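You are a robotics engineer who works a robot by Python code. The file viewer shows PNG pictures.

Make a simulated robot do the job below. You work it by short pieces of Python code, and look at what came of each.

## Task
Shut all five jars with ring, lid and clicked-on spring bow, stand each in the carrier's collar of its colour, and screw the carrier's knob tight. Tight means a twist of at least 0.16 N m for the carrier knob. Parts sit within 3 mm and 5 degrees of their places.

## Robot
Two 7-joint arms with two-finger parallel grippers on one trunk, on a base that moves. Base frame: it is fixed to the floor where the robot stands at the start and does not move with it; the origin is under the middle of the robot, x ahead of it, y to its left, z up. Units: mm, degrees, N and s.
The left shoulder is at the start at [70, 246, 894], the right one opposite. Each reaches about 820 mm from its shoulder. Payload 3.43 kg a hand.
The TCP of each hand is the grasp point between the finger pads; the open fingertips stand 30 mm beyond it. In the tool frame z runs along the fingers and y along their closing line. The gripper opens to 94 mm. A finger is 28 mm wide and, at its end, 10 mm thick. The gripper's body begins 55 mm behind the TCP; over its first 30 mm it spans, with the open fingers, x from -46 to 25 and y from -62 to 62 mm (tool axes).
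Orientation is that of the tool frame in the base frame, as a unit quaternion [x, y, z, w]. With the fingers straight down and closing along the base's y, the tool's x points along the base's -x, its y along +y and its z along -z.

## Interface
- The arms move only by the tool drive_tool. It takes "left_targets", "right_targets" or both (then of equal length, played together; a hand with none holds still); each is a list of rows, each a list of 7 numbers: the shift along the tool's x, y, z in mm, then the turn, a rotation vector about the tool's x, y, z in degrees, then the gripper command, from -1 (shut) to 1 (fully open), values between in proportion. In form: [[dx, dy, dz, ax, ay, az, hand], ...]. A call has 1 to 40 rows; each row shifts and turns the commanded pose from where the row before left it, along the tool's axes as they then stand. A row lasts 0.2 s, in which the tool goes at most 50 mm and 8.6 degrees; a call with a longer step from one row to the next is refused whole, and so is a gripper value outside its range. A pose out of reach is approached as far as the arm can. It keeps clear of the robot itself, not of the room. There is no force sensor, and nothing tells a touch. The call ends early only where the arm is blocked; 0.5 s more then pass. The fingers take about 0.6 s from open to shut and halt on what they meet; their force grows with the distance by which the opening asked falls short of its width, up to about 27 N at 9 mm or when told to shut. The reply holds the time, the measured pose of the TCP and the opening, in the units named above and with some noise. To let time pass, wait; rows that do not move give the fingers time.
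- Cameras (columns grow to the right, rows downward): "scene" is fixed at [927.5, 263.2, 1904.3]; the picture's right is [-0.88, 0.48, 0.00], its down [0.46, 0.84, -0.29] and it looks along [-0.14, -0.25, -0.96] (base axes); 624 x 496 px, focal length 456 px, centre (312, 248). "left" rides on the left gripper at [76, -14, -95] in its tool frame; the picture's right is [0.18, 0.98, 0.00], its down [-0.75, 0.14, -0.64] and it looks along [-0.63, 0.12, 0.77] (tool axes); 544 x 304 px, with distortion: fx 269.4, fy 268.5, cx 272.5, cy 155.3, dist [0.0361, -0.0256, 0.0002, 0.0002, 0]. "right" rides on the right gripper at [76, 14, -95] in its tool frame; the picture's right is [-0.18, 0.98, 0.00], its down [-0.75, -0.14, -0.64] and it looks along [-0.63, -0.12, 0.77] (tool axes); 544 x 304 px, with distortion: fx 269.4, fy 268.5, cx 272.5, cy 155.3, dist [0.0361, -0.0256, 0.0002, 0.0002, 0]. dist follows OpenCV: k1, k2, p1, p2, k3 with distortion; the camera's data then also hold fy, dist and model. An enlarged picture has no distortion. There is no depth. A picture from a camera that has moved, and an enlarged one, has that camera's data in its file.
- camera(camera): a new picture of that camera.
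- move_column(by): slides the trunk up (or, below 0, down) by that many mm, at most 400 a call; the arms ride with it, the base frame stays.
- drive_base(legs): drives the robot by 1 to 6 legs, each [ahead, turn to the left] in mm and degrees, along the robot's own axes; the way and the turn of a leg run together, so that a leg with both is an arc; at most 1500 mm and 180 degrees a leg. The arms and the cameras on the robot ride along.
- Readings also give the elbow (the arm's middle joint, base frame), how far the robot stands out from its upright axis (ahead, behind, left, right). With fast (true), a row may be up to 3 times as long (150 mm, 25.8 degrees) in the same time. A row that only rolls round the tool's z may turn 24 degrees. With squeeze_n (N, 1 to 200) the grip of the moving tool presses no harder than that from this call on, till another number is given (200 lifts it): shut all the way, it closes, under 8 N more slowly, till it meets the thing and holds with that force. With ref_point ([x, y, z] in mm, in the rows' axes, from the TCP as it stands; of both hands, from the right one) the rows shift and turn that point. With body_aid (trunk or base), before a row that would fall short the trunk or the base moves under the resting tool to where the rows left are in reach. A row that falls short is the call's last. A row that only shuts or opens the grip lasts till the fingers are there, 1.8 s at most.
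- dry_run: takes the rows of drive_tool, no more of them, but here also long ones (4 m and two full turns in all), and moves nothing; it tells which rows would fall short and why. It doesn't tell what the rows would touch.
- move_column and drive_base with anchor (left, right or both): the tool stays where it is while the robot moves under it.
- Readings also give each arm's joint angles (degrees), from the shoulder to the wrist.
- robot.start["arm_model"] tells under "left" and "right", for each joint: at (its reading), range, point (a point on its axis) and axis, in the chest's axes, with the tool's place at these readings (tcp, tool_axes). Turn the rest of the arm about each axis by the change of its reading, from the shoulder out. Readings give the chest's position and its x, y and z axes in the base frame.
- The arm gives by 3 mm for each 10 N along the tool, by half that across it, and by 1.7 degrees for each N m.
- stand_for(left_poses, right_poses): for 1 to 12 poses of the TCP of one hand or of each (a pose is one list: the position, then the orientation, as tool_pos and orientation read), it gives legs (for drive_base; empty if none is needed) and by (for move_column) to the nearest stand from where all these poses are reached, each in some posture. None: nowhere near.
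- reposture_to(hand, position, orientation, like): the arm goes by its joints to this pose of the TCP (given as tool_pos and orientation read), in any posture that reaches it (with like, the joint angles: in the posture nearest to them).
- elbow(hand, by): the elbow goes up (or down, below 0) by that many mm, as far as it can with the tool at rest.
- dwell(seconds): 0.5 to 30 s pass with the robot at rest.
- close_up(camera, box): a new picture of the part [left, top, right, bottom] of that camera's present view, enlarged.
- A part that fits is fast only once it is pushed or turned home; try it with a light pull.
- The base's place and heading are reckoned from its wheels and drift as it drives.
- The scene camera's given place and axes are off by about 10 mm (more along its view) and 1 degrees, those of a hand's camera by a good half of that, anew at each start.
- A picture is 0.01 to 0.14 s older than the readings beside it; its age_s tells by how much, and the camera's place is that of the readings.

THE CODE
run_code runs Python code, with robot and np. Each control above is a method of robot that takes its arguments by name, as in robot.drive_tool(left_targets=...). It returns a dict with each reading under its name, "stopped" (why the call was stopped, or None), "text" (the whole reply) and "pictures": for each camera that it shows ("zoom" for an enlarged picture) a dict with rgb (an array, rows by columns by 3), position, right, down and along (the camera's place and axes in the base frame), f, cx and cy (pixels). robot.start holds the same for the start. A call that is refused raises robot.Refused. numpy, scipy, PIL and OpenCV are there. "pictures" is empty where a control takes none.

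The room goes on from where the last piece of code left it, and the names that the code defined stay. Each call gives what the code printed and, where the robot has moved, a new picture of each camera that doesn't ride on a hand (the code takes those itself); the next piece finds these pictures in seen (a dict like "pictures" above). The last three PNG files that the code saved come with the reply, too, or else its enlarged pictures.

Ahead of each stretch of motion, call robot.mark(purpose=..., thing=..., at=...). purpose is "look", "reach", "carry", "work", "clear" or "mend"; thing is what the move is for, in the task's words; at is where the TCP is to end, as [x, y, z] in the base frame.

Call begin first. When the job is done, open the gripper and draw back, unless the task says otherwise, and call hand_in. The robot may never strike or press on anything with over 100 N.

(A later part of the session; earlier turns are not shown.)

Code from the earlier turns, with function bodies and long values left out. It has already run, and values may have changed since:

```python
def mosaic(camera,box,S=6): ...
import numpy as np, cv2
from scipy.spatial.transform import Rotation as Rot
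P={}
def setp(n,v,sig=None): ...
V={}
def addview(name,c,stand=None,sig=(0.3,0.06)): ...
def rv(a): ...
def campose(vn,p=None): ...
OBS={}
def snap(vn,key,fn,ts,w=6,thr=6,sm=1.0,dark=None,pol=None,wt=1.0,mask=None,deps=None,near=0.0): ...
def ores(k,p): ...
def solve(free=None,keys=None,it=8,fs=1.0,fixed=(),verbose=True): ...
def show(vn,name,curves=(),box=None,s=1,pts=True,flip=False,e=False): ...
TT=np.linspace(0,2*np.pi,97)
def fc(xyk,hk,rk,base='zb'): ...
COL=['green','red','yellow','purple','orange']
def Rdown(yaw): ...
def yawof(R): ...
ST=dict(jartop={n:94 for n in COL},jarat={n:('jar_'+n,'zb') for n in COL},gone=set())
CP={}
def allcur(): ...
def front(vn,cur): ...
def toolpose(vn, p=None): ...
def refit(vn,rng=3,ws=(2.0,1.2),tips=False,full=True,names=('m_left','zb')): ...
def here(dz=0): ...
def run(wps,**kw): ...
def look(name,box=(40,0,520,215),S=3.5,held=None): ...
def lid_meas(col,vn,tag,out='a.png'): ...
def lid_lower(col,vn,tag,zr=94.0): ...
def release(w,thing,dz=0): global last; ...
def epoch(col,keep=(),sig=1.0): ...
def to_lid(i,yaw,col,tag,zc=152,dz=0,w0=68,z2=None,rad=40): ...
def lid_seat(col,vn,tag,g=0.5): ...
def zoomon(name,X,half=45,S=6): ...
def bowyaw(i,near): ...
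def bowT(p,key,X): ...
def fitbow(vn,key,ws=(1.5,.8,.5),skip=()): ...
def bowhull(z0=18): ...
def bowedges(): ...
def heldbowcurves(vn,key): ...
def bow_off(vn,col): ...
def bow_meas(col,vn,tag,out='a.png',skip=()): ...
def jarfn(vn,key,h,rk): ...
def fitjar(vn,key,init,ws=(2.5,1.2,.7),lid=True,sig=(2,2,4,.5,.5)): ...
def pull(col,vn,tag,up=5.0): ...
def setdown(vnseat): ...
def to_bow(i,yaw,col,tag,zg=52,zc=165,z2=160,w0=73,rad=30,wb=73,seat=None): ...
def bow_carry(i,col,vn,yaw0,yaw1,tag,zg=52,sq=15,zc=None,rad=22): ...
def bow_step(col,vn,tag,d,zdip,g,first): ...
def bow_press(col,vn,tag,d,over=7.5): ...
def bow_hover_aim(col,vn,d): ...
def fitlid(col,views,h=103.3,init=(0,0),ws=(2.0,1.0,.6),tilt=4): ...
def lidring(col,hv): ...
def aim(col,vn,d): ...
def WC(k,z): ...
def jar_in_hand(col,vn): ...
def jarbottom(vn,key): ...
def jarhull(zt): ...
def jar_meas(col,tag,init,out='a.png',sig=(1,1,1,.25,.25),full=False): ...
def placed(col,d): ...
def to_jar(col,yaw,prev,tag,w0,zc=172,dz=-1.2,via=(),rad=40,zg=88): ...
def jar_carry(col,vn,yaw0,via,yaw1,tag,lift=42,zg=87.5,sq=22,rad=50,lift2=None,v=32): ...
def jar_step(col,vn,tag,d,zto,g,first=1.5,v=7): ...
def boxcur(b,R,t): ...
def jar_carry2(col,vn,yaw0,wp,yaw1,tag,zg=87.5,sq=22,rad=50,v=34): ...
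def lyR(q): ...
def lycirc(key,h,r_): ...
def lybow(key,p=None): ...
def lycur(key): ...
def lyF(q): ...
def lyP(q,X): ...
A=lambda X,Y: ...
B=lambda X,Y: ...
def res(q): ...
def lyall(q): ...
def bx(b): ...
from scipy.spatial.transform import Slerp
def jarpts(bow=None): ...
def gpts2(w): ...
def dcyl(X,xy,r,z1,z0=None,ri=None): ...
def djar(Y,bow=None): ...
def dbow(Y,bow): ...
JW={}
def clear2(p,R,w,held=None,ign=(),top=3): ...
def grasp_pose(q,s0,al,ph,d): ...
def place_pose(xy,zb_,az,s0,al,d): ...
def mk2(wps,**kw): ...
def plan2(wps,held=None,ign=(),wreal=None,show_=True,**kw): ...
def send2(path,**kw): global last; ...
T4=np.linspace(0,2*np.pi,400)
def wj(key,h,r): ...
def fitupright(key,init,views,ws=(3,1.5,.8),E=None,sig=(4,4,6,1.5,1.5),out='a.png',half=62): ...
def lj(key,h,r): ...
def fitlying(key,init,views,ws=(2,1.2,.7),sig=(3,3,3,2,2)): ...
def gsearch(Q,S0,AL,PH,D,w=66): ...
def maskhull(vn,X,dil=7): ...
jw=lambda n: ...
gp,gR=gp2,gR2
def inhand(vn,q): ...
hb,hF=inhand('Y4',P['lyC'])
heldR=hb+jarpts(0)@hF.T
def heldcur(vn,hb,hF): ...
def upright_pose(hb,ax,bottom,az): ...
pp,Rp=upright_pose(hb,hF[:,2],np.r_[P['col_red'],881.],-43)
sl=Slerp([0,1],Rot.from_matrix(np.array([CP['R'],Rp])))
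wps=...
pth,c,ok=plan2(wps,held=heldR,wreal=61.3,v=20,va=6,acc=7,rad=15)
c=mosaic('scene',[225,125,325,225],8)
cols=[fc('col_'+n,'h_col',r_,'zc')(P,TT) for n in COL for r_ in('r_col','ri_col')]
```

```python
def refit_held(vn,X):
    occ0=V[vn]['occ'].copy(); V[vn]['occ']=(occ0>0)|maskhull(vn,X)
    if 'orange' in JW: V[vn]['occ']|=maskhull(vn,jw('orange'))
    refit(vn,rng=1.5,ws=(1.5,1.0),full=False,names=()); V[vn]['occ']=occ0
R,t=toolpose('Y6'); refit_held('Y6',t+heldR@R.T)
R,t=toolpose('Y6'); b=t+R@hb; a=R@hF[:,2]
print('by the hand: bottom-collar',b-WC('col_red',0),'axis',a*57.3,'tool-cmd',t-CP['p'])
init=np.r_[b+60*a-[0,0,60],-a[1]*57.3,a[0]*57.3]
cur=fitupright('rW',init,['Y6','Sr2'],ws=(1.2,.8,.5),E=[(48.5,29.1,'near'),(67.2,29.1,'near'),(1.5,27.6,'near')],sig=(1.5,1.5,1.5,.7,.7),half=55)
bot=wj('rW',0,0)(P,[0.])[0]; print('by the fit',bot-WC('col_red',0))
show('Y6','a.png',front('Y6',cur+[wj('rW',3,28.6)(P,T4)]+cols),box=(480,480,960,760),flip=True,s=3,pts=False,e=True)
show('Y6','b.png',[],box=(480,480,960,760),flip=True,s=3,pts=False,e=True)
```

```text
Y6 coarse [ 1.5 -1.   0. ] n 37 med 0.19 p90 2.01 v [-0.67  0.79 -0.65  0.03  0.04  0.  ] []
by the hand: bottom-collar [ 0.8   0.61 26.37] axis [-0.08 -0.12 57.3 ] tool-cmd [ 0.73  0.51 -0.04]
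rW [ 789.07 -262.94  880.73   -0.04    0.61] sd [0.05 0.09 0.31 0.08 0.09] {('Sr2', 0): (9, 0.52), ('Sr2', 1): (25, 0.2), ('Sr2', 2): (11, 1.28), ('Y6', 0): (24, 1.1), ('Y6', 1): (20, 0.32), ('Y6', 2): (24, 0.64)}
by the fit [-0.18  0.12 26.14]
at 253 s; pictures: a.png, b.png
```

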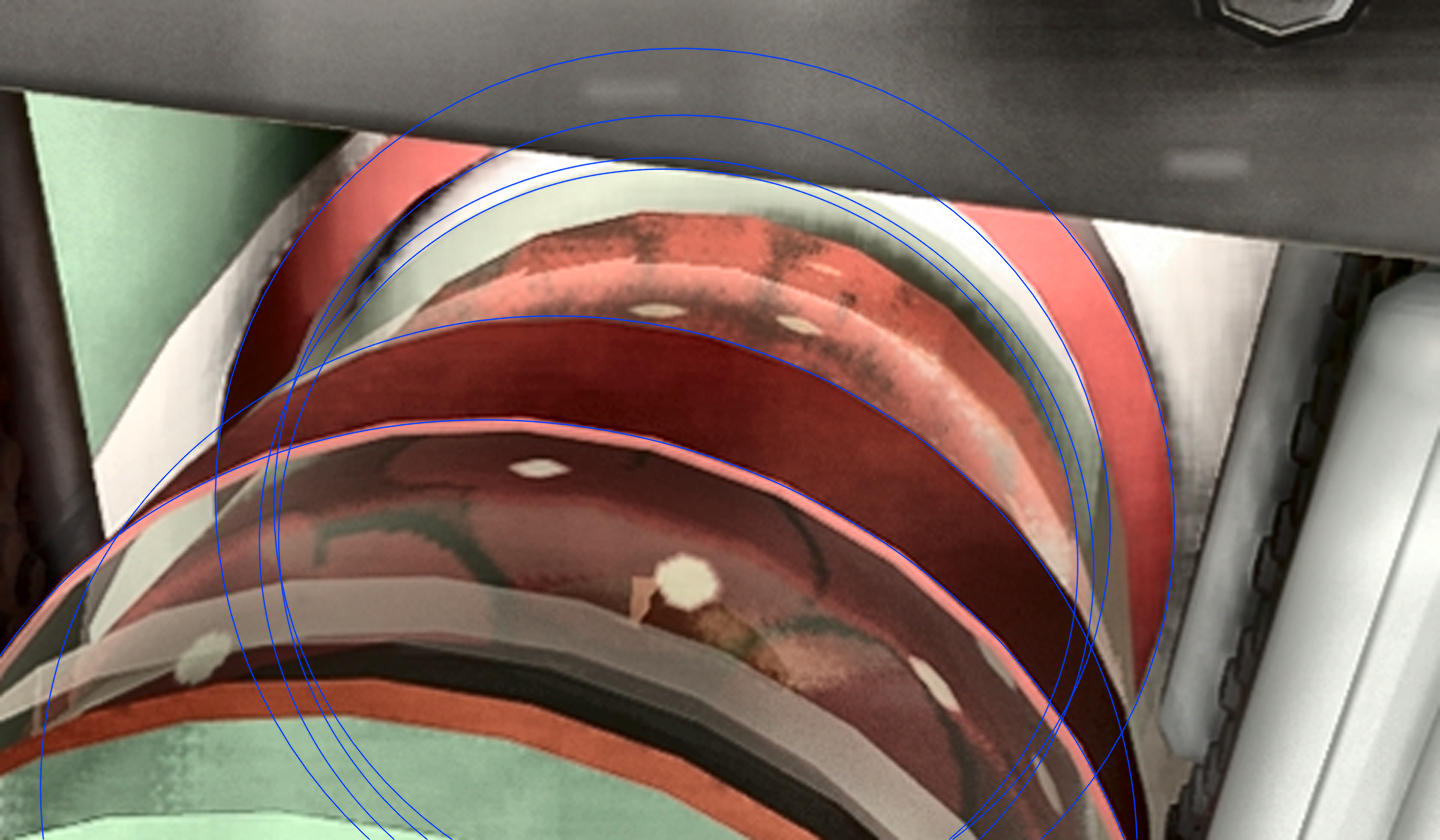

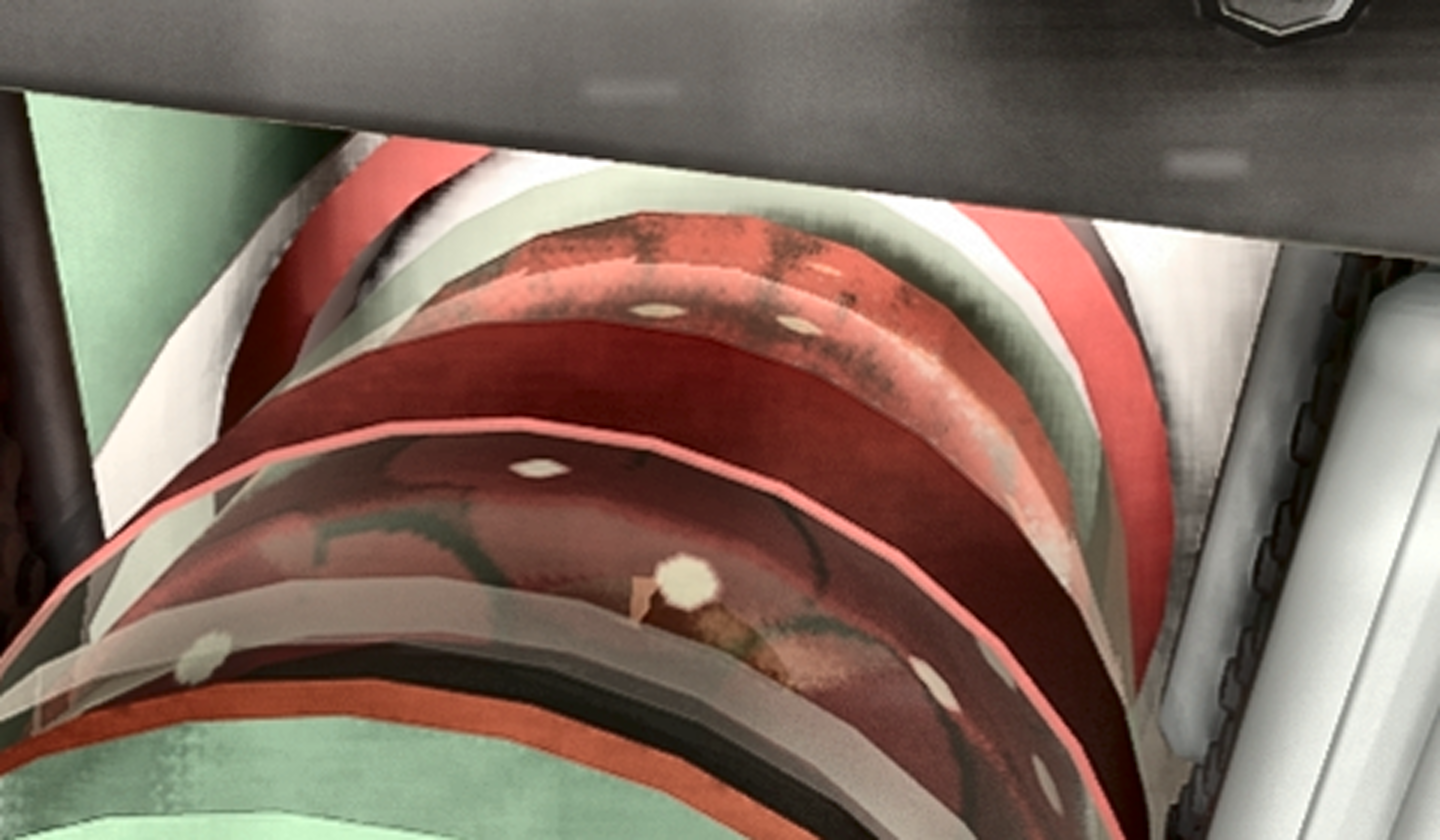

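```python
pth,c,ok=plan2([(here(-27.5)+[-.2,-.2,0],CP['R'],0)],held=heldR,wreal=61.3,v=7,acc=3); assert ok
send2(pth)
look('Y7',box=(40,0,520,260),S=3.3)
R,t=toolpose('Y7'); refit_held('Y7',t+heldR@R.T)
R,t=toolpose('Y7'); b=t+R@hb; a=R@hF[:,2]
print('by the hand: bottom-collar',b-WC('col_red',0),'axis',a*57.3,'tool-cmd',t-CP['p'])
c=mosaic('scene',[225,125,325,225],8); addview('Ss',c)
cur=fitupright('rW2',np.r_[b+60*a-[0,0,60],-a[1]*57.3,a[0]*57.3],['Y7','Ss'],ws=(1.2,.8,.5),E=[(48.5,29.1,'near'),(67.2,29.1,'near')],sig=(1.5,1.5,1.5,.3,.3),half=55)
print('by the fit',wj('rW2',0,0)(P,[0.])[0]-WC('col_red',0))
cols=[fc('col_'+n,'h_col',r_,'zc')(P,TT) for n in COL for r_ in('r_col','ri_col')]
show('Y7','a.png',front('Y7',cur+cols),flip=True,s=.9,pts=False); show('Ss','b.png',cur+cols,s=1.2,pts=False)
```

```text
7 rows; max step 6.1 mm 0.0 deg; [('held.plate', (-1.1, 6)), ('held.col_red', (1.0, 5)), ('finger.jar_purple', (10.6, 0))] every row is in reach
t 255.1 pos [783.7, -258.0, 908.0] err [ 1.12 -0.16  1.  ] [-0.13 -0.33 -0.2 ] w 61.3 q [137.  29. -13. 130. -25.  72. 147.] elbow [666.2, -69.9, 1322.6] chz 1161.0
Y7 coarse [ 1.5 -1.   0. ] n 45 med 1.17 p90 2.60 v [-1.19  1.23 -0.19  0.01  0.09 -0.12] []
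by the hand: bottom-collar [-0.08  1.3  -0.61] axis [-0.27  0.05 57.3 ] tool-cmd [-0.11  1.57  0.45]
rW2 [ 788.02 -261.71  855.04    0.15   -0.59] sd [0.06 0.09 0.36 0.17 0.18] {('Ss', 0): (10, 1.49), ('Ss', 1): (14, 0.92), ('Y7', 0): (24, 0.31), ('Y7', 1): (20, 0.25)}
by the fit [0.02 1.54 0.46]
at 255 s; pictures: scene, a.png, b.png
```

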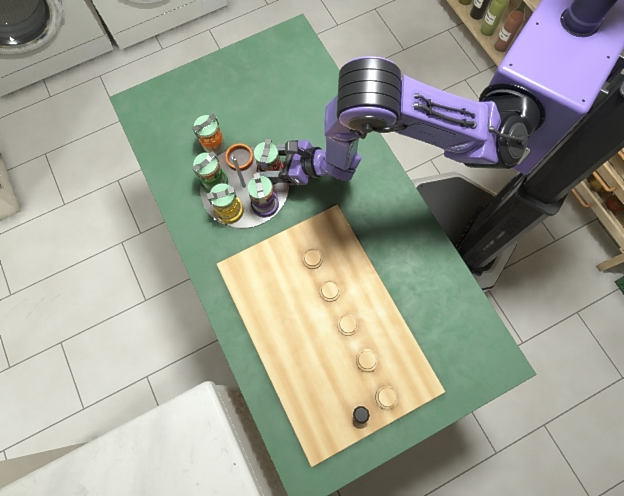

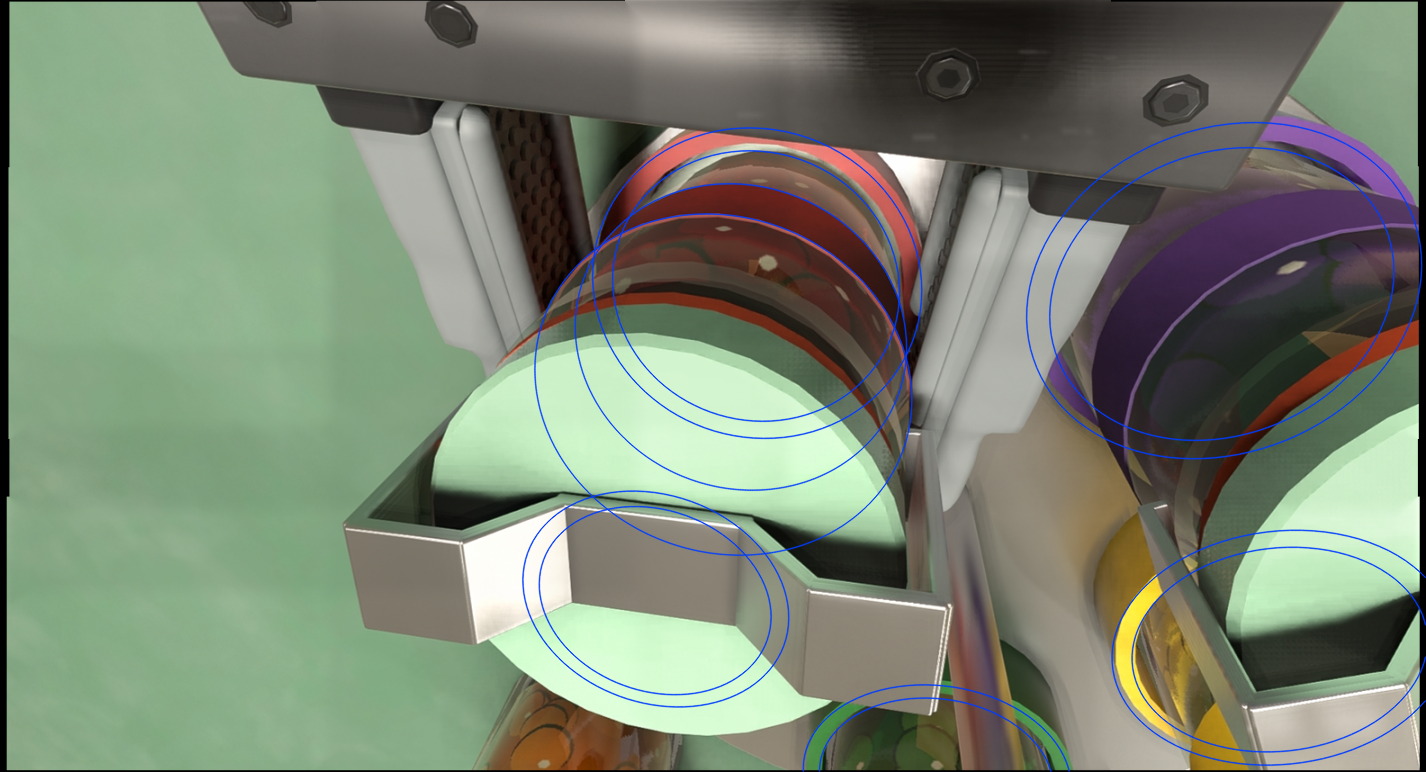

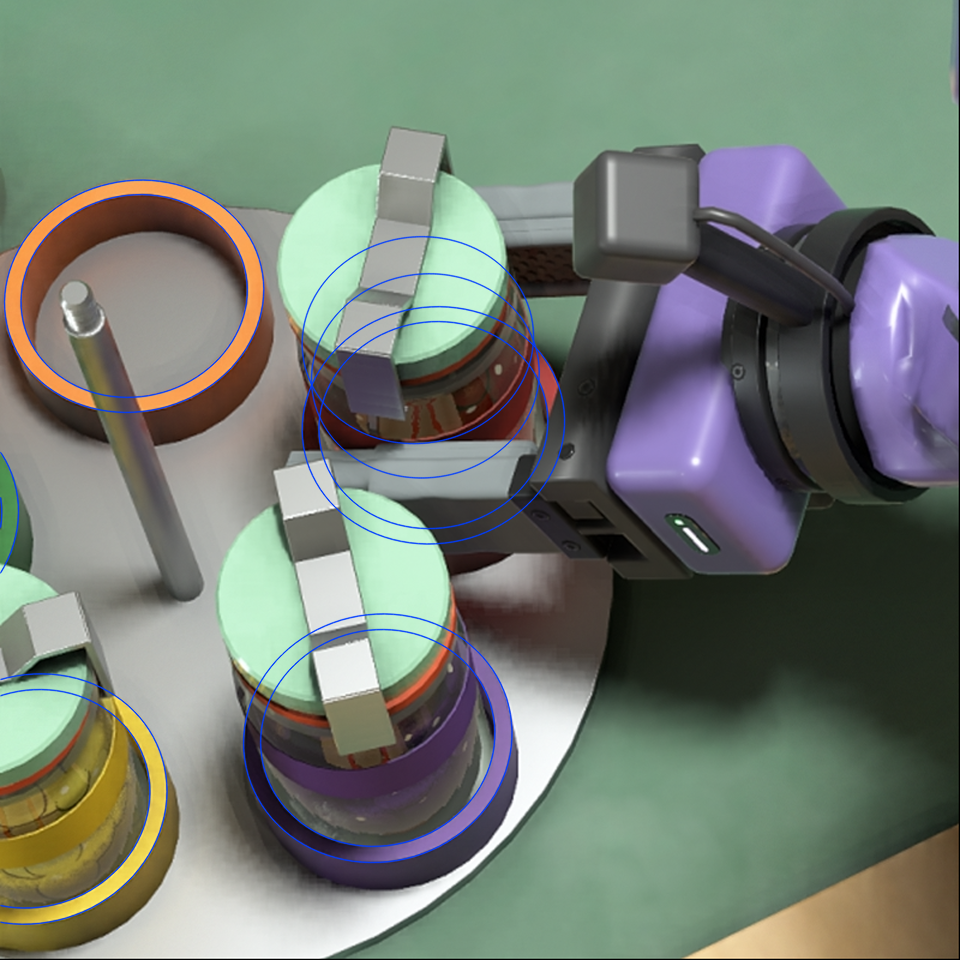

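```python
def bw_(key,a,b):
    def f(p,t):
        q=p[key]; X=np.array(a,float)+np.asarray(t)[:,None]*(np.array(b,float)-np.array(a,float))
        return q[:3]+X@rv(np.array([0,0,q[3]])).T
    return f
BE=[((s*18.5,y,113.6),(s*30,y,113.6)) for s in(1,-1) for y in(7,-7)]+[((s*31,-5.5,113.6),(s*31,5.5,113.6)) for s in(1,-1)]+[((-9,y,105.6),(9,y,105.6)) for y in(7,-7)]
def fitbow2(key,init,views,ws=(2.5,1.5,.8),sig=(2,2,.3,6)):
    setp(key,init,sig); ks=set()
    for w in ws:
        for vn in views:
            sc=V[vn]['f']/np.linalg.norm(campose(vn)[1]-P[key][:3]-[0,0,110])
            for j,(a,b) in enumerate(BE):
                if snap(vn,('bw',key,j),bw_(key,a,b),np.linspace(0,1,7),w=max(2,w*sc),near=.7,thr=4,wt=1.): ks.add((vn,('bw',key,j)))
        ks={k for k in ks if k in OBS}; SD=solve(free=[key],keys=list(ks),fs=1,it=8,verbose=False)
    rr=np.concatenate([ores(k,P) for k in ks]); print(key,P[key],'sd',SD[key],len(rr),'med %.2f'%np.median(abs(rr)))
    for k in ks: OBS.pop(k)
    return [bw_(key,a,b)(P,[0,1.]) for a,b in BE]
c=mosaic('scene',[185,105,295,235],8); addview('St',c)
cur=fitupright('oW2',[882.5,-407,850,0,0],['St','Y4','Y3'],ws=(1.5,1,.6),sig=(3,3,.6,.1,.1),E=[(48.5,29.1,'near'),(67.2,29.1,'near')])
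cur+=fitbow2('bO',[*P['oW2'][:3],-3],['St'])
cur+=fitupright('pW',[841.6,-190.8,854.6,0,0],['St','Y6'],ws=(1.5,1,.6),sig=(2,2,2,.5,.5),E=[(48.5,29.1,'near'),(67.2,29.1,'near')])
cur+=fitbow2('bP',[*P['pW'][:3],72],['St'])
show('St','a.png',cur,s=1.4,pts=False)
```

```text
oW2 [ 883.81 -406.31  849.96    0.02   -0.  ] sd [0.17 0.16 0.09 0.1  0.1 ] {('St', 0): (9, 1.3), ('St', 1): (22, 0.64), ('Y3', 1): (12, 1.2)}
bO [ 882.73 -404.67  849.94   -3.54] sd [0.12 0.25 0.3  0.49] 27 med 1.01
pW [ 842.35 -191.32  855.64   -0.51   -0.03] sd [0.11 0.13 0.32 0.37 0.4 ] {('St', 0): (23, 0.35), ('St', 1): (25, 0.34), ('Y6', 1): (4, 0.29)}
bP [ 842.46 -191.1   855.55   74.32] sd [0.07 0.17 0.3  0.17] 56 med 0.91
at 255 s; pictures: a.png
```

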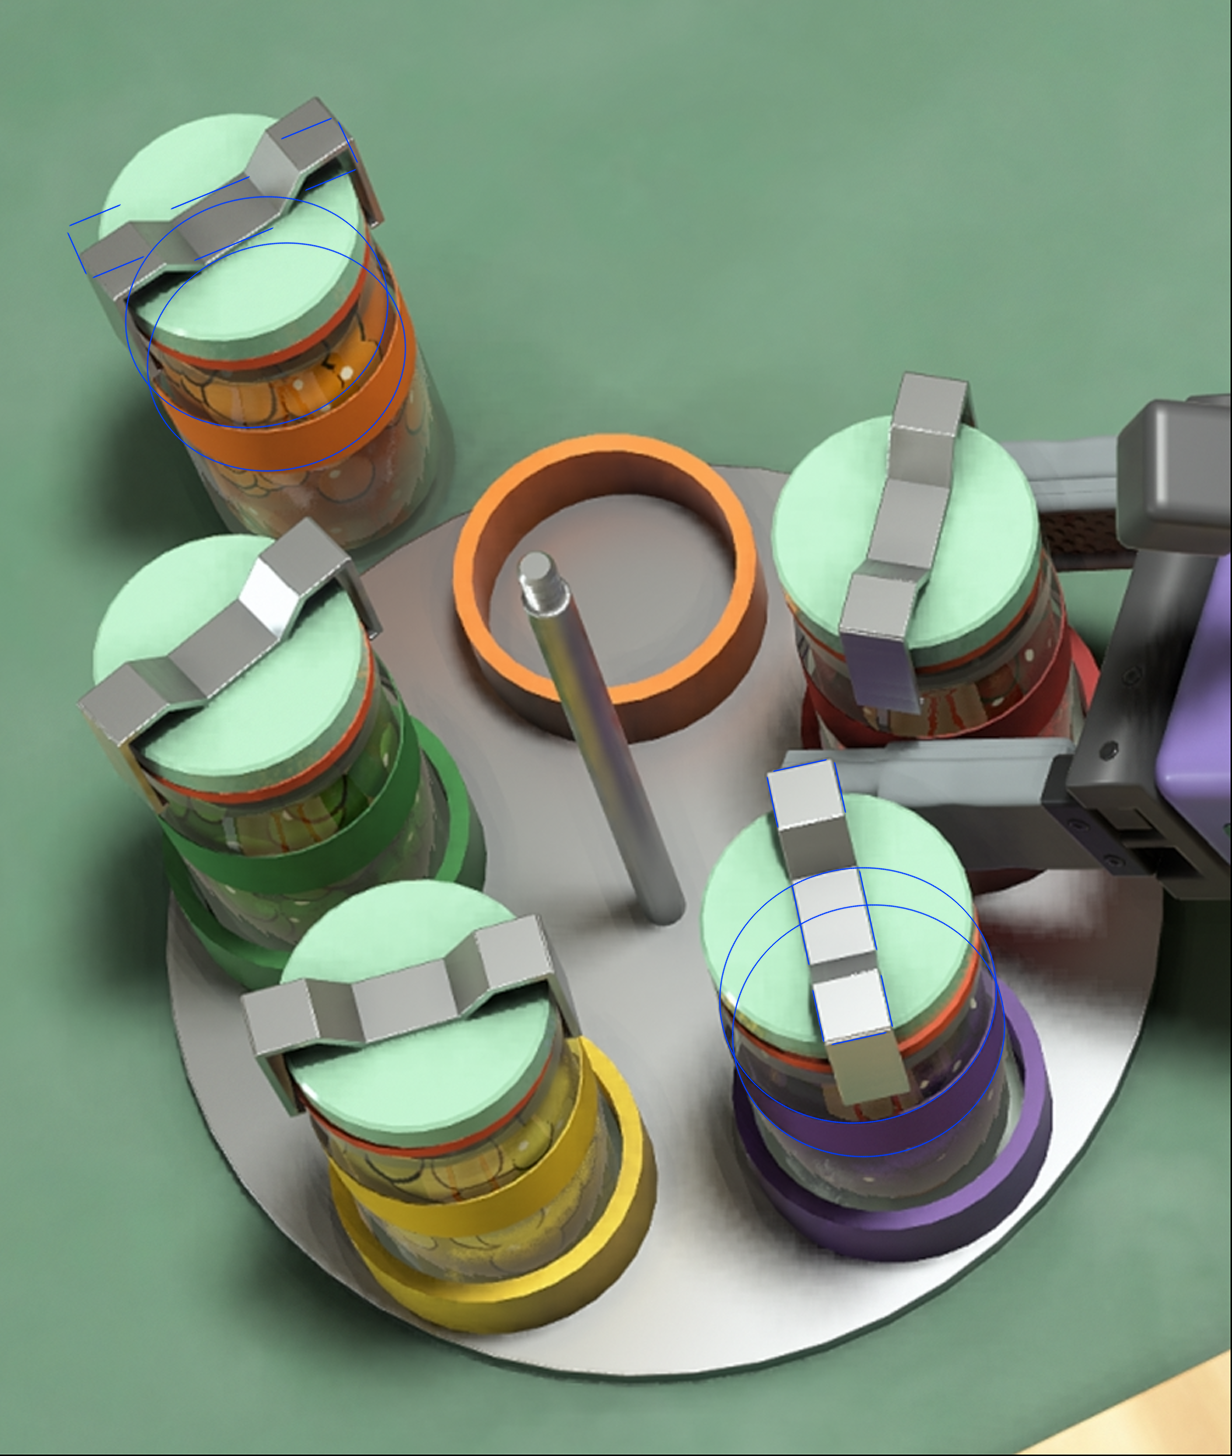

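```python
cur=fitbow2('bO',[881.5,-405.5,850,9],['St'])
cur+=fitupright('oW2',[*P['bO'][:3],0,0],['St'],ws=(1.5,1,.6),sig=(3,3,.3,.05,.05),E=[(48.5,29.1,'near'),(67.2,29.1,'near')])
cur+=fitbow2('bR',[788.3,-262.3,854.6,51],['St'])
cur+=fitbow2('bG',[925.3,-308.6,854.6,13],['St'])
cur+=fitbow2('bY',[926.4,-218.1,854.6,-16],['St'])
show('St','a.png',cur,s=1.2,pts=False)
for n,k in[('orange','bO'),('red','bR'),('green','bG'),('yellow','bY'),('purple','bP')]: JW[n]=(np.r_[P[k][:2],850. if n=='orange' else 854.6],np.eye(3),float(P[k][3]))
save_cp=dict(CP); CP['w']=69
yo=P['bO'][3]+90; Ro=Rdown(yo); po=np.r_[P['bO'][:2],850+133.]
sl=Slerp([0,1],Rot.from_matrix(np.array([CP['R'],Ro])))
wps=[(here()-46*CP['R'][:,2]+[0,0,6],CP['R'],69),(np.array([752,-250,1010.]),sl(.35).as_matrix(),76),(np.array([800,-365,1035.]),sl(.85).as_matrix(),78),(po+[0,0,28],Ro,78)]
pth,c,ok=plan2(wps,v=32,va=7.5,acc=11,rad=25)
for p,R,w in pth: print(p,clear2(p,R,w,top=3))
CP.update(save_cp)
```

```text
bO [ 882.2  -404.34  850.05    9.79] sd [0.1  0.22 0.3  0.16] 55 med 0.24
oW2 [ 882.17 -404.53  850.06    0.01    0.  ] sd [0.15 0.22 0.3  0.05 0.05] {('St', 0): (25, 0.4), ('St', 1): (25, 0.37)}
bR [ 788.88 -263.65  854.57   49.95] sd [0.1  0.2  0.3  0.15] 56 med 0.47
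bG [ 925.74 -308.2   854.62   14.73] sd [0.08 0.19 0.3  0.16] 56 med 0.33
bY [ 926.41 -217.91  854.53  -12.02] sd [0.11 0.16 0.3  0.17] 56 med 0.45
17 rows; max step 27.5 mm 7.2 deg; [('finger.jar_red', (-0.4, 4)), ('finger.col_red', (7.8, 0)), ('finger.jar_purple', (15.5, 1)), ('finger.jar_orange', (19.0, 16)), ('finger.post', (40.5, 7))] every row is in reach
[ 778.93 -254.44  910.3 ] [(5.2, 'finger.jar_red'), (9.3, 'finger.col_red'), (11.7, 'finger.jar_purple')]
[ 769.17 -245.34  919.14] [(5.2, 'finger.jar_red'), (15.5, 'finger.jar_purple'), (18.1, 'finger.col_red')]
[ 756.62 -234.7   934.38] [(3.0, 'finger.jar_red'), (16.6, 'finger.jar_purple'), (33.8, 'finger.col_red')]
[ 752.49 -235.49  955.04] [(2.3, 'finger.jar_red'), (20.6, 'finger.jar_purple'), (53.3, 'finger.col_red')]
[ 752.29 -241.22  976.72] [(-0.2, 'finger.jar_red'), (24.1, 'finger.jar_purple'), (56.2, 'finger.post')]
[ 752.34 -247.37  998.  ] [(8.5, 'finger.jar_red'), (28.6, 'finger.jar_purple'), (52.3, 'finger.post')]
[ 756.84 -261.37 1011.7 ] [(14.9, 'finger.jar_red'), (35.0, 'finger.jar_purple'), (44.4, 'finger.post')]
[ 766.07 -283.71 1017.33] [(21.3, 'finger.jar_red'), (40.5, 'finger.post'), (50.1, 'finger.jar_purple')]
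[ 775.67 -306.7  1022.33] [(36.5, 'finger.jar_red'), (41.6, 'finger.post'), (69.7, 'finger.jar_purple')]
[ 785.26 -329.7  1027.33] [(47.6, 'finger.post'), (50.9, 'finger.jar_red'), (67.7, 'finger.jar_green')]
[ 795.28 -352.44 1032.01] [(62.6, 'finger.jar_orange'), (63.4, 'finger.post'), (65.2, 'finger.jar_green')]
[ 813.04 -370.54 1030.89] [(47.2, 'finger.jar_orange'), (56.3, 'finger.jar_green'), (78.2, 'finger.post')]
[ 836.84 -382.63 1024.24] [(33.9, 'finger.jar_orange'), (48.0, 'finger.jar_green'), (88.1, 'body.post')]
[ 856.06 -391.83 1018.63] [(26.2, 'finger.jar_orange'), (49.3, 'finger.jar_green'), (92.5, 'body.post')]
[ 870.03 -398.51 1014.55] [(21.3, 'finger.jar_orange'), (49.2, 'finger.jar_green'), (99.1, 'body.post')]
[ 878.74 -402.68 1012.01] [(19.1, 'finger.jar_orange'), (50.9, 'finger.jar_green'), (102.9, 'body.jar_green')]
[ 882.2  -404.34 1011.  ] [(19.1, 'finger.jar_orange'), (51.9, 'finger.jar_green'), (102.4, 'body.jar_orange')]
at 255 s; pictures: scene, a.png
```

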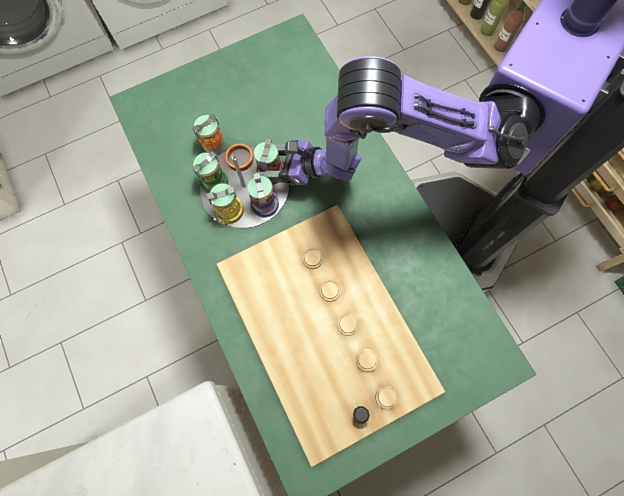

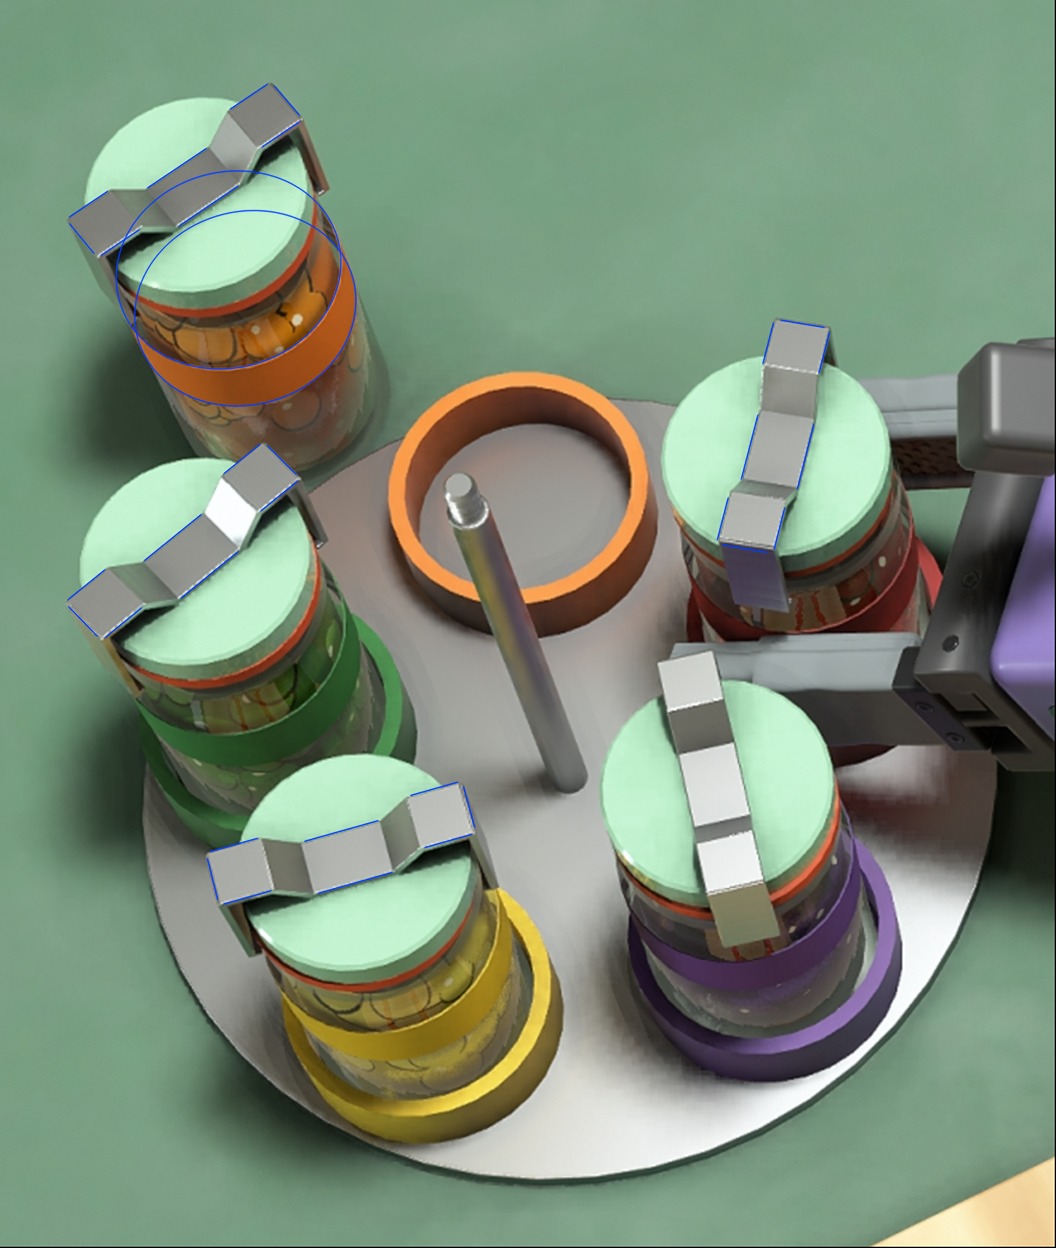

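```python
save_cp=dict(CP); CP['w']=72
po=np.r_[882.3,-405.0,850+125.]
wps=[(here()-62*CP['R'][:,2]+[0,0,2],CP['R'],72),(np.array([742,-245,1018.]),sl(.35).as_matrix(),78),(np.array([800,-365,1036.]),sl(.85).as_matrix(),78),(po+[0,0,32],Ro,76)]
pth,c,ok=plan2(wps,v=32,va=7.5,acc=11,rad=22)
print([clear2(p,R,w,top=1)[0] for p,R,w in pth])
CP.update(save_cp); assert ok and c>5
robot.mark(purpose='clear',thing='red jar',at=[float(v) for v in wps[0][0]])
send2([(here(.5),CP['R'],0),(here(.5),CP['R'],72)][1:])
robot.mark(purpose='mend',thing='orange jar',at=[float(v) for v in po])
send2(pth)
ST['jarat']['red']=('jc_red','zc2'); setp('jc_red',P['bR'][:2],1.); ST['heldjar']={'orange'}
look('Y8'); refit_held('Y8',jw('orange'))
c=mosaic('scene',[185,95,295,235],8); addview('Su',c)
cur=fitbow2('bO2',P['bO'],['Y8','St'],ws=(2,1.2,.7),sig=(2,2,1.5,3))
R,t=toolpose('Y8'); print('tool',t,'cmd',CP['p'],yawof(R))
show('Y8','a.png',front('Y8',cur+allcur()),flip=True,s=.9,pts=False); show('Su','b.png',[],s=1.1,pts=False)
```

```text
17 rows; max step 29.1 mm 7.4 deg; [('finger.jar_red', (6.7, 0)), ('finger.col_red', (8.0, 0)), ('finger.jar_purple', (13.0, 1)), ('finger.jar_orange', (15.0, 16)), ('finger.post', (44.8, 8))] every row is in reach
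[(6.7, 'finger.jar_red'), (6.7, 'finger.jar_red'), (11.5, 'finger.jar_red'), (13.3, 'finger.jar_red'), (10.6, 'finger.jar_red'), (18.8, 'finger.jar_red'), (24.1, 'finger.jar_red'), (25.4, 'finger.jar_red'), (34.3, 'finger.jar_red'), (47.6, 'finger.post'), (61.8, 'finger.post'), (49.2, 'finger.jar_orange'), (33.6, 'finger.jar_orange'), (24.2, 'finger.jar_orange'), (18.2, 'finger.jar_orange'), (15.2, 'finger.jar_orange'), (15.0, 'finger.jar_orange')]
t 255.7 pos [784.9, -258.6, 905.8] err [ 2.32 -0.76 -1.7 ] [-0.1  -0.24 -0.22] w 71.8 q [136.  29. -13. 130. -25.  72. 147.] elbow [667.1, -73.6, 1324.3] chz 1160.8
t 259.6 pos [883.4, -405.0, 1007.3] err [1.1 0.  0.3] [ 0.26 -0.22 -0.14] w 76.3 q [111.  15. -10.  32.  32. -94. 172.] elbow [644.7, -173.4, 1229.8] chz 1159.6
Y8 coarse [ 0.  -0.5  0. ] n 110 med 0.39 p90 1.51 v [-0.13  0.79 -0.38  0.01 -0.05  0.01] []
bO2 [ 882.11 -405.34  848.63    9.84] sd [0.05 0.03 0.05 0.1 ] 101 med 0.34
tool [ 881.98 -404.59 1006.97] cmd [ 882.3 -405.  1007. ] 99.65039301026052
at 260 s; pictures: scene, a.png, b.png
```

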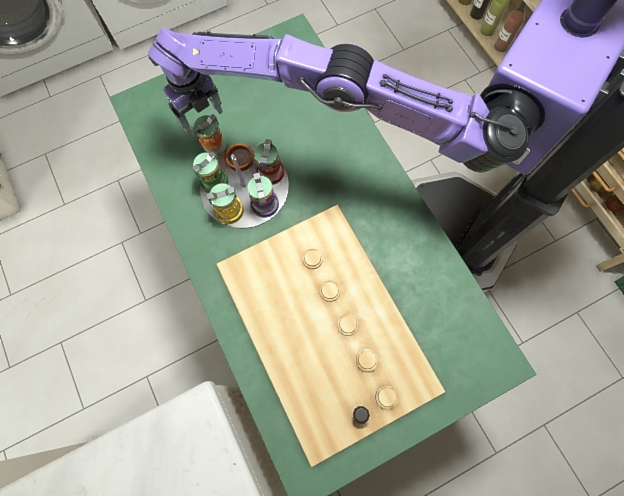

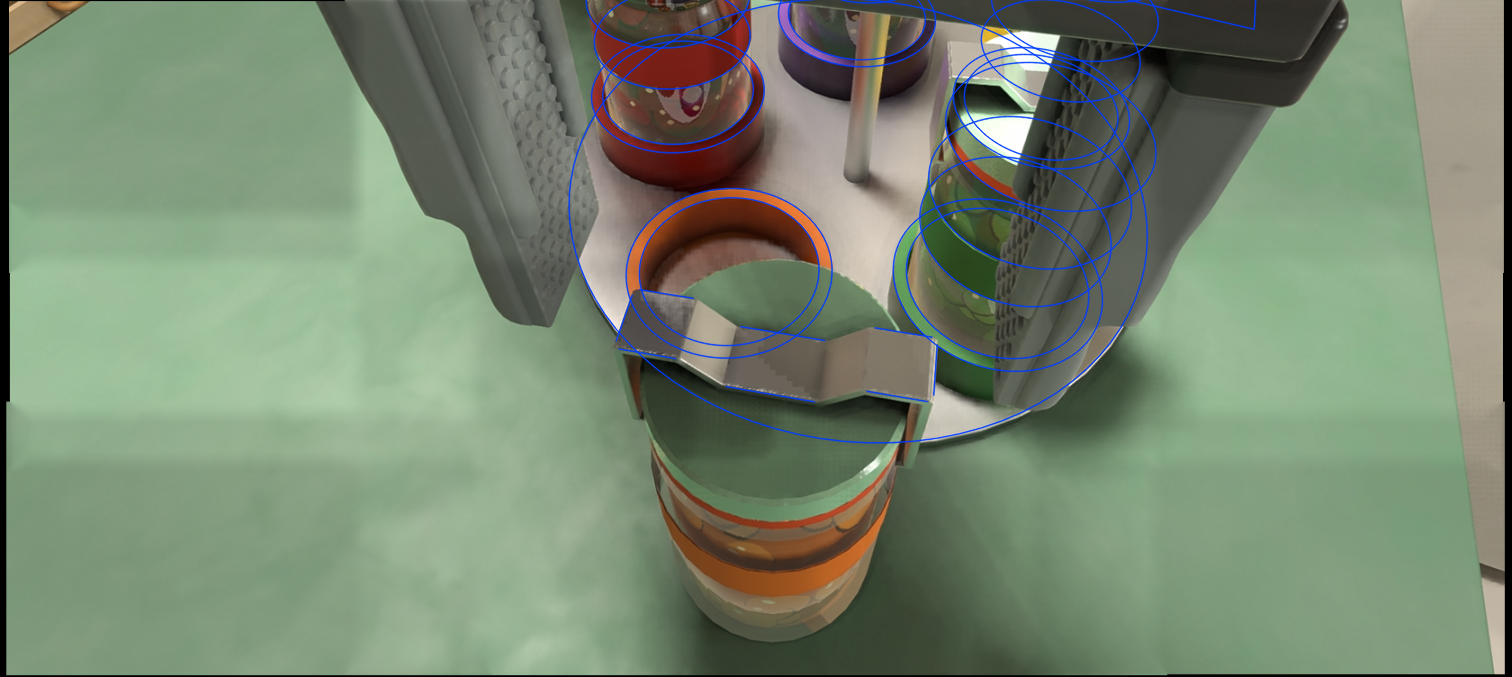

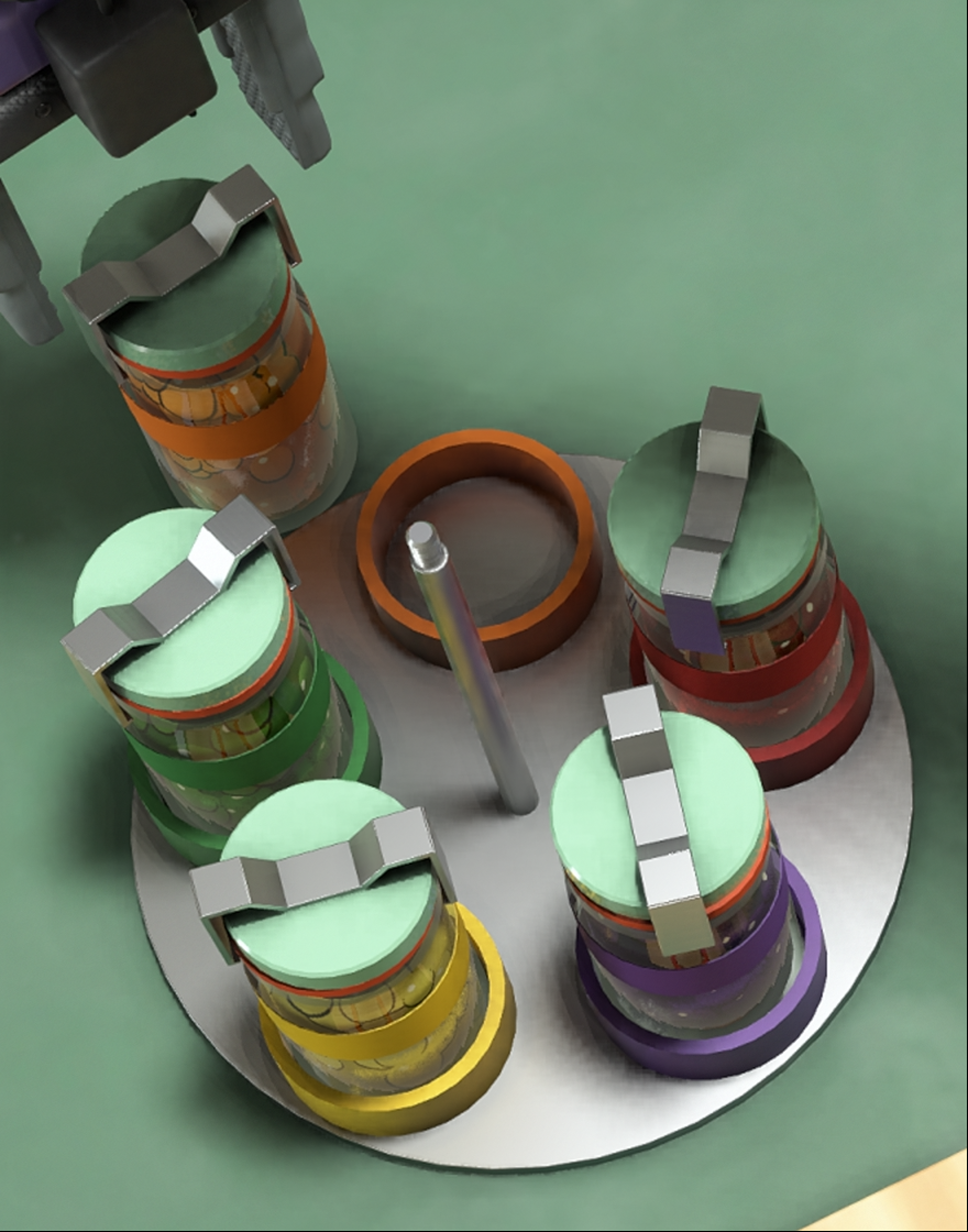

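```python
R,t=toolpose('Y8'); CP['p']=.5*(t+CP['p'])
po=np.r_[P['bO2'][:2],849+124.]; Ro=Rdown(99.8)
JW['orange']=(np.r_[P['bO2'][:2],849.],np.eye(3),9.8)
pth,c,ok=plan2([(po,Ro,74)],v=18,acc=7); assert ok and c>4
send2(pth); send2([(po,Ro,0)],squeeze_n=200)
look('Y9'); refit_held('Y9',jw('orange'))
cur=fitbow2('bO3',P['bO2'],['Y9'],ws=(1.5,1,.7),sig=(1,1,.2,2))
R,t=toolpose('Y9'); ob=R.T@(P['bO3'][:3]-t); oF=R.T@rv(np.array([0,0,P['bO3'][3]])); print('tool',t,'jar bottom in hand',ob,oF[:,2]*57.3)
show('Y9','a.png',front('Y9',cur+cols),flip=True,s=.9,pts=False)
```

```text
5 rows; max step 10.3 mm 0.0 deg; [('finger.jar_orange', (5.8, 4)), ('finger.jar_green', (47.1, 2))] every row is in reach
t 261.2 pos [883.9, -406.5, 972.5] err [ 1.79 -1.16 -0.5 ] [ 0.34 -0.13 -0.14] w 73.9 q [108.  15. -10.  31.  32. -90. 170.] elbow [645.9, -175.7, 1215.3] chz 1159.6
t 262.1 pos [883.7, -406.7, 972.7] err [ 1.59 -1.36 -0.3 ] [ 0.44 -0.37 -0.14] w 61.3 q [108.  15. -10.  31.  32. -90. 170.] elbow [645.9, -175.7, 1215.3] chz 1159.6
Y9 coarse [0.5 0.  0. ] n 21 med 0.43 p90 1.92 v [-0.43  0.24 -0.    0.    0.01  0.  ] []
bO3 [ 882.09 -405.23  848.65    9.16] sd [0.99 0.21 0.19 0.22] 23 med 0.32
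tool [ 882.96 -405.28  972.42] jar bottom in hand [  0.46   1.52 123.77] [ -0.3   -0.31 -57.3 ]
at 262 s; pictures: scene, a.png
```

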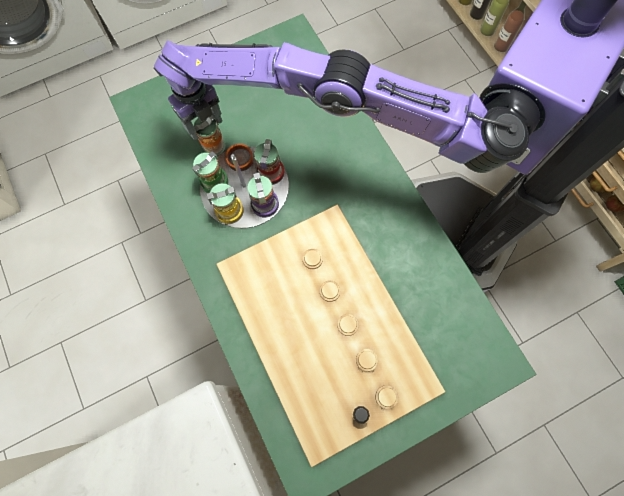

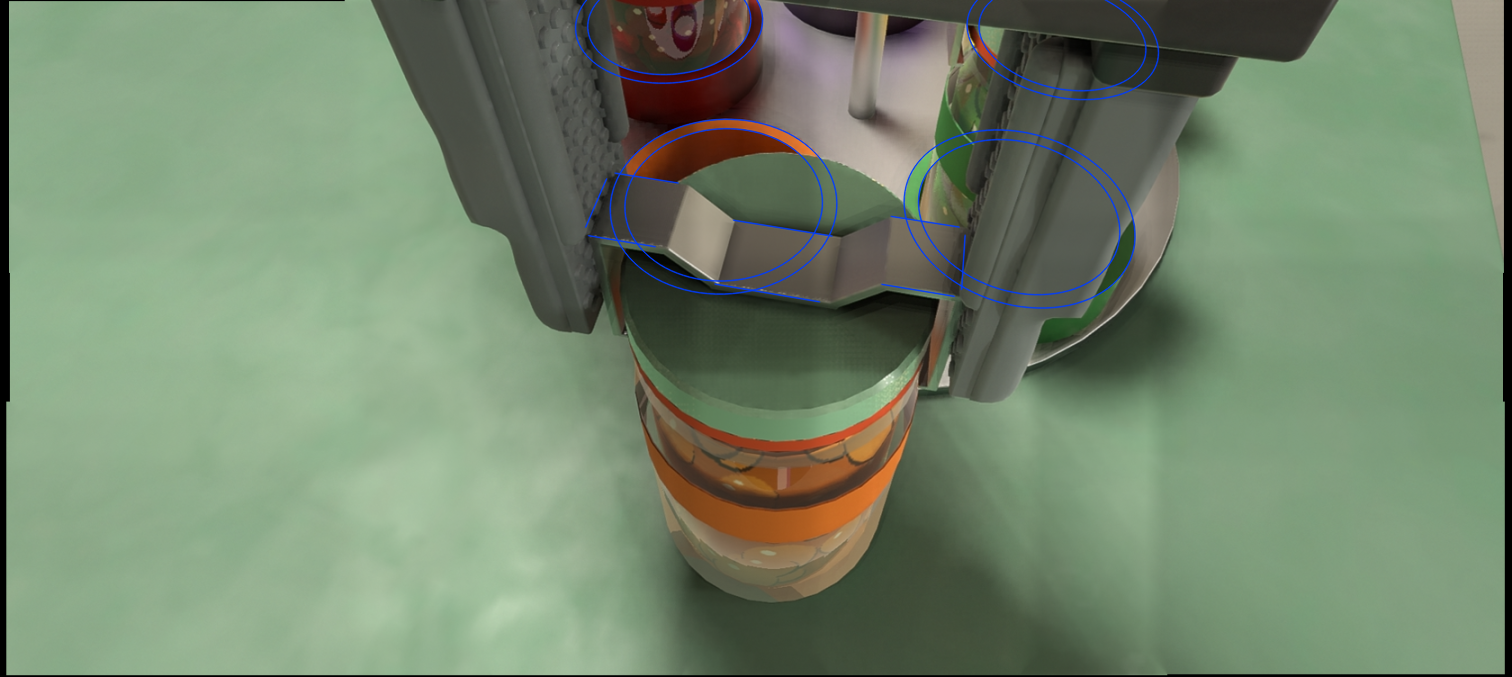

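```python
ob=np.array([.4,0.,123.8]); heldO=ob+jarpts(90)*[1,1,-1]
JW.pop('orange',None)
R1=Rdown(72); p1=np.r_[P['col_orange'],881.]-R1@ob
pth,c,ok=plan2([(here(44),Rdown(98),0),(p1+[0,0,11],Rdown(73),0),(p1,R1,0)],held=heldO,wreal=61.3,v=20,va=6,acc=6,rad=8)
print([clear2(p,R,61.3,heldO,top=1)[0] for p,R,w in pth]); assert ok
robot.mark(purpose='carry',thing='orange jar',at=[float(v) for v in p1-[0,0,26.4]])
send2(pth)
look('Ya'); R,t=toolpose('Ya'); refit_held('Ya',t+heldO@R.T)
R,t=toolpose('Ya'); b=t+R@ob; a=-R[:,2]
print('by the hand: bottom-collar',b-WC('col_orange',0),'axis',a*57.3,'tool-cmd',t-CP['p'])
c=mosaic('scene',[195,105,285,195],8); addview('Sv',c)
cur=fitupright('oW3',np.r_[b+60*a-[0,0,60],-a[1]*57.3,a[0]*57.3],['Ya','Sv'],ws=(1.5,1,.6),E=[(48.5,29.1,'near'),(67.2,29.1,'near'),(2.5,28.4,'near')],sig=(1.5,1.5,1.5,.7,.7),half=55)
print('by the fit',wj('oW3',0,0)(P,[0.])[0]-WC('col_orange',0))
cols=[fc('col_'+n,'h_col',r_,'zc')(P,TT) for n in COL for r_ in('r_col','ri_col')]
show('Ya','a.png',front('Ya',cur+cols),flip=True,s=.9,pts=False); show('Sv','b.png',cur+cols,s=1.4,pts=False)
```

```text
11 rows; max step 19.2 mm 5.9 deg; [('held.table', (1.2, 0)), ('held.plate', (2.3, 0)), ('held.col_orange', (7.4, 10)), ('finger.jar_green', (18.9, 10)), ('held.jar_green', (26.4, 6))] every row is in reach
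[(2.8, 'held.plate'), (9.6, 'held.plate'), (19.9, 'held.col_orange'), (23.9, 'held.col_orange'), (18.3, 'held.col_orange'), (18.1, 'held.col_orange'), (17.8, 'held.col_orange'), (17.6, 'held.col_orange'), (15.3, 'held.col_orange'), (9.9, 'held.col_orange'), (7.4, 'held.col_orange')]
t 264.8 pos [842.6, -337.4, 1006.0] err [ 1.95 -2.07  1.2 ] [ 0.04 -0.25 -0.07] w 61.3 q [135.  15. -13.  73.  18. -71. 135.] elbow [620.5, -124.5, 1333.8] chz 1159.6
Ya coarse [-0.5 -1.5  0. ] n 119 med 0.77 p90 2.30 v [-0.31  0.43  2.03  0.08 -0.04  0.12] []
by the hand: bottom-collar [ 0.33 -0.92 28.91] axis [-0.21  0.05 57.3 ] tool-cmd [-0.13 -0.81  2.5 ]
oW3 [ 840.55 -335.75  881.97   -0.3     0.89] sd [0.06 0.04 0.11 0.07 0.11] {('Sv', 0): (24, 0.85), ('Sv', 1): (24, 0.96), ('Sv', 2): (17, 0.74), ('Ya', 0): (25, 0.75), ('Ya', 1): (25, 0.66), ('Ya', 2): (25, 0.39)}
by the fit [-0.9  -0.36 27.38]
at 265 s; pictures: scene, a.png, b.png
```

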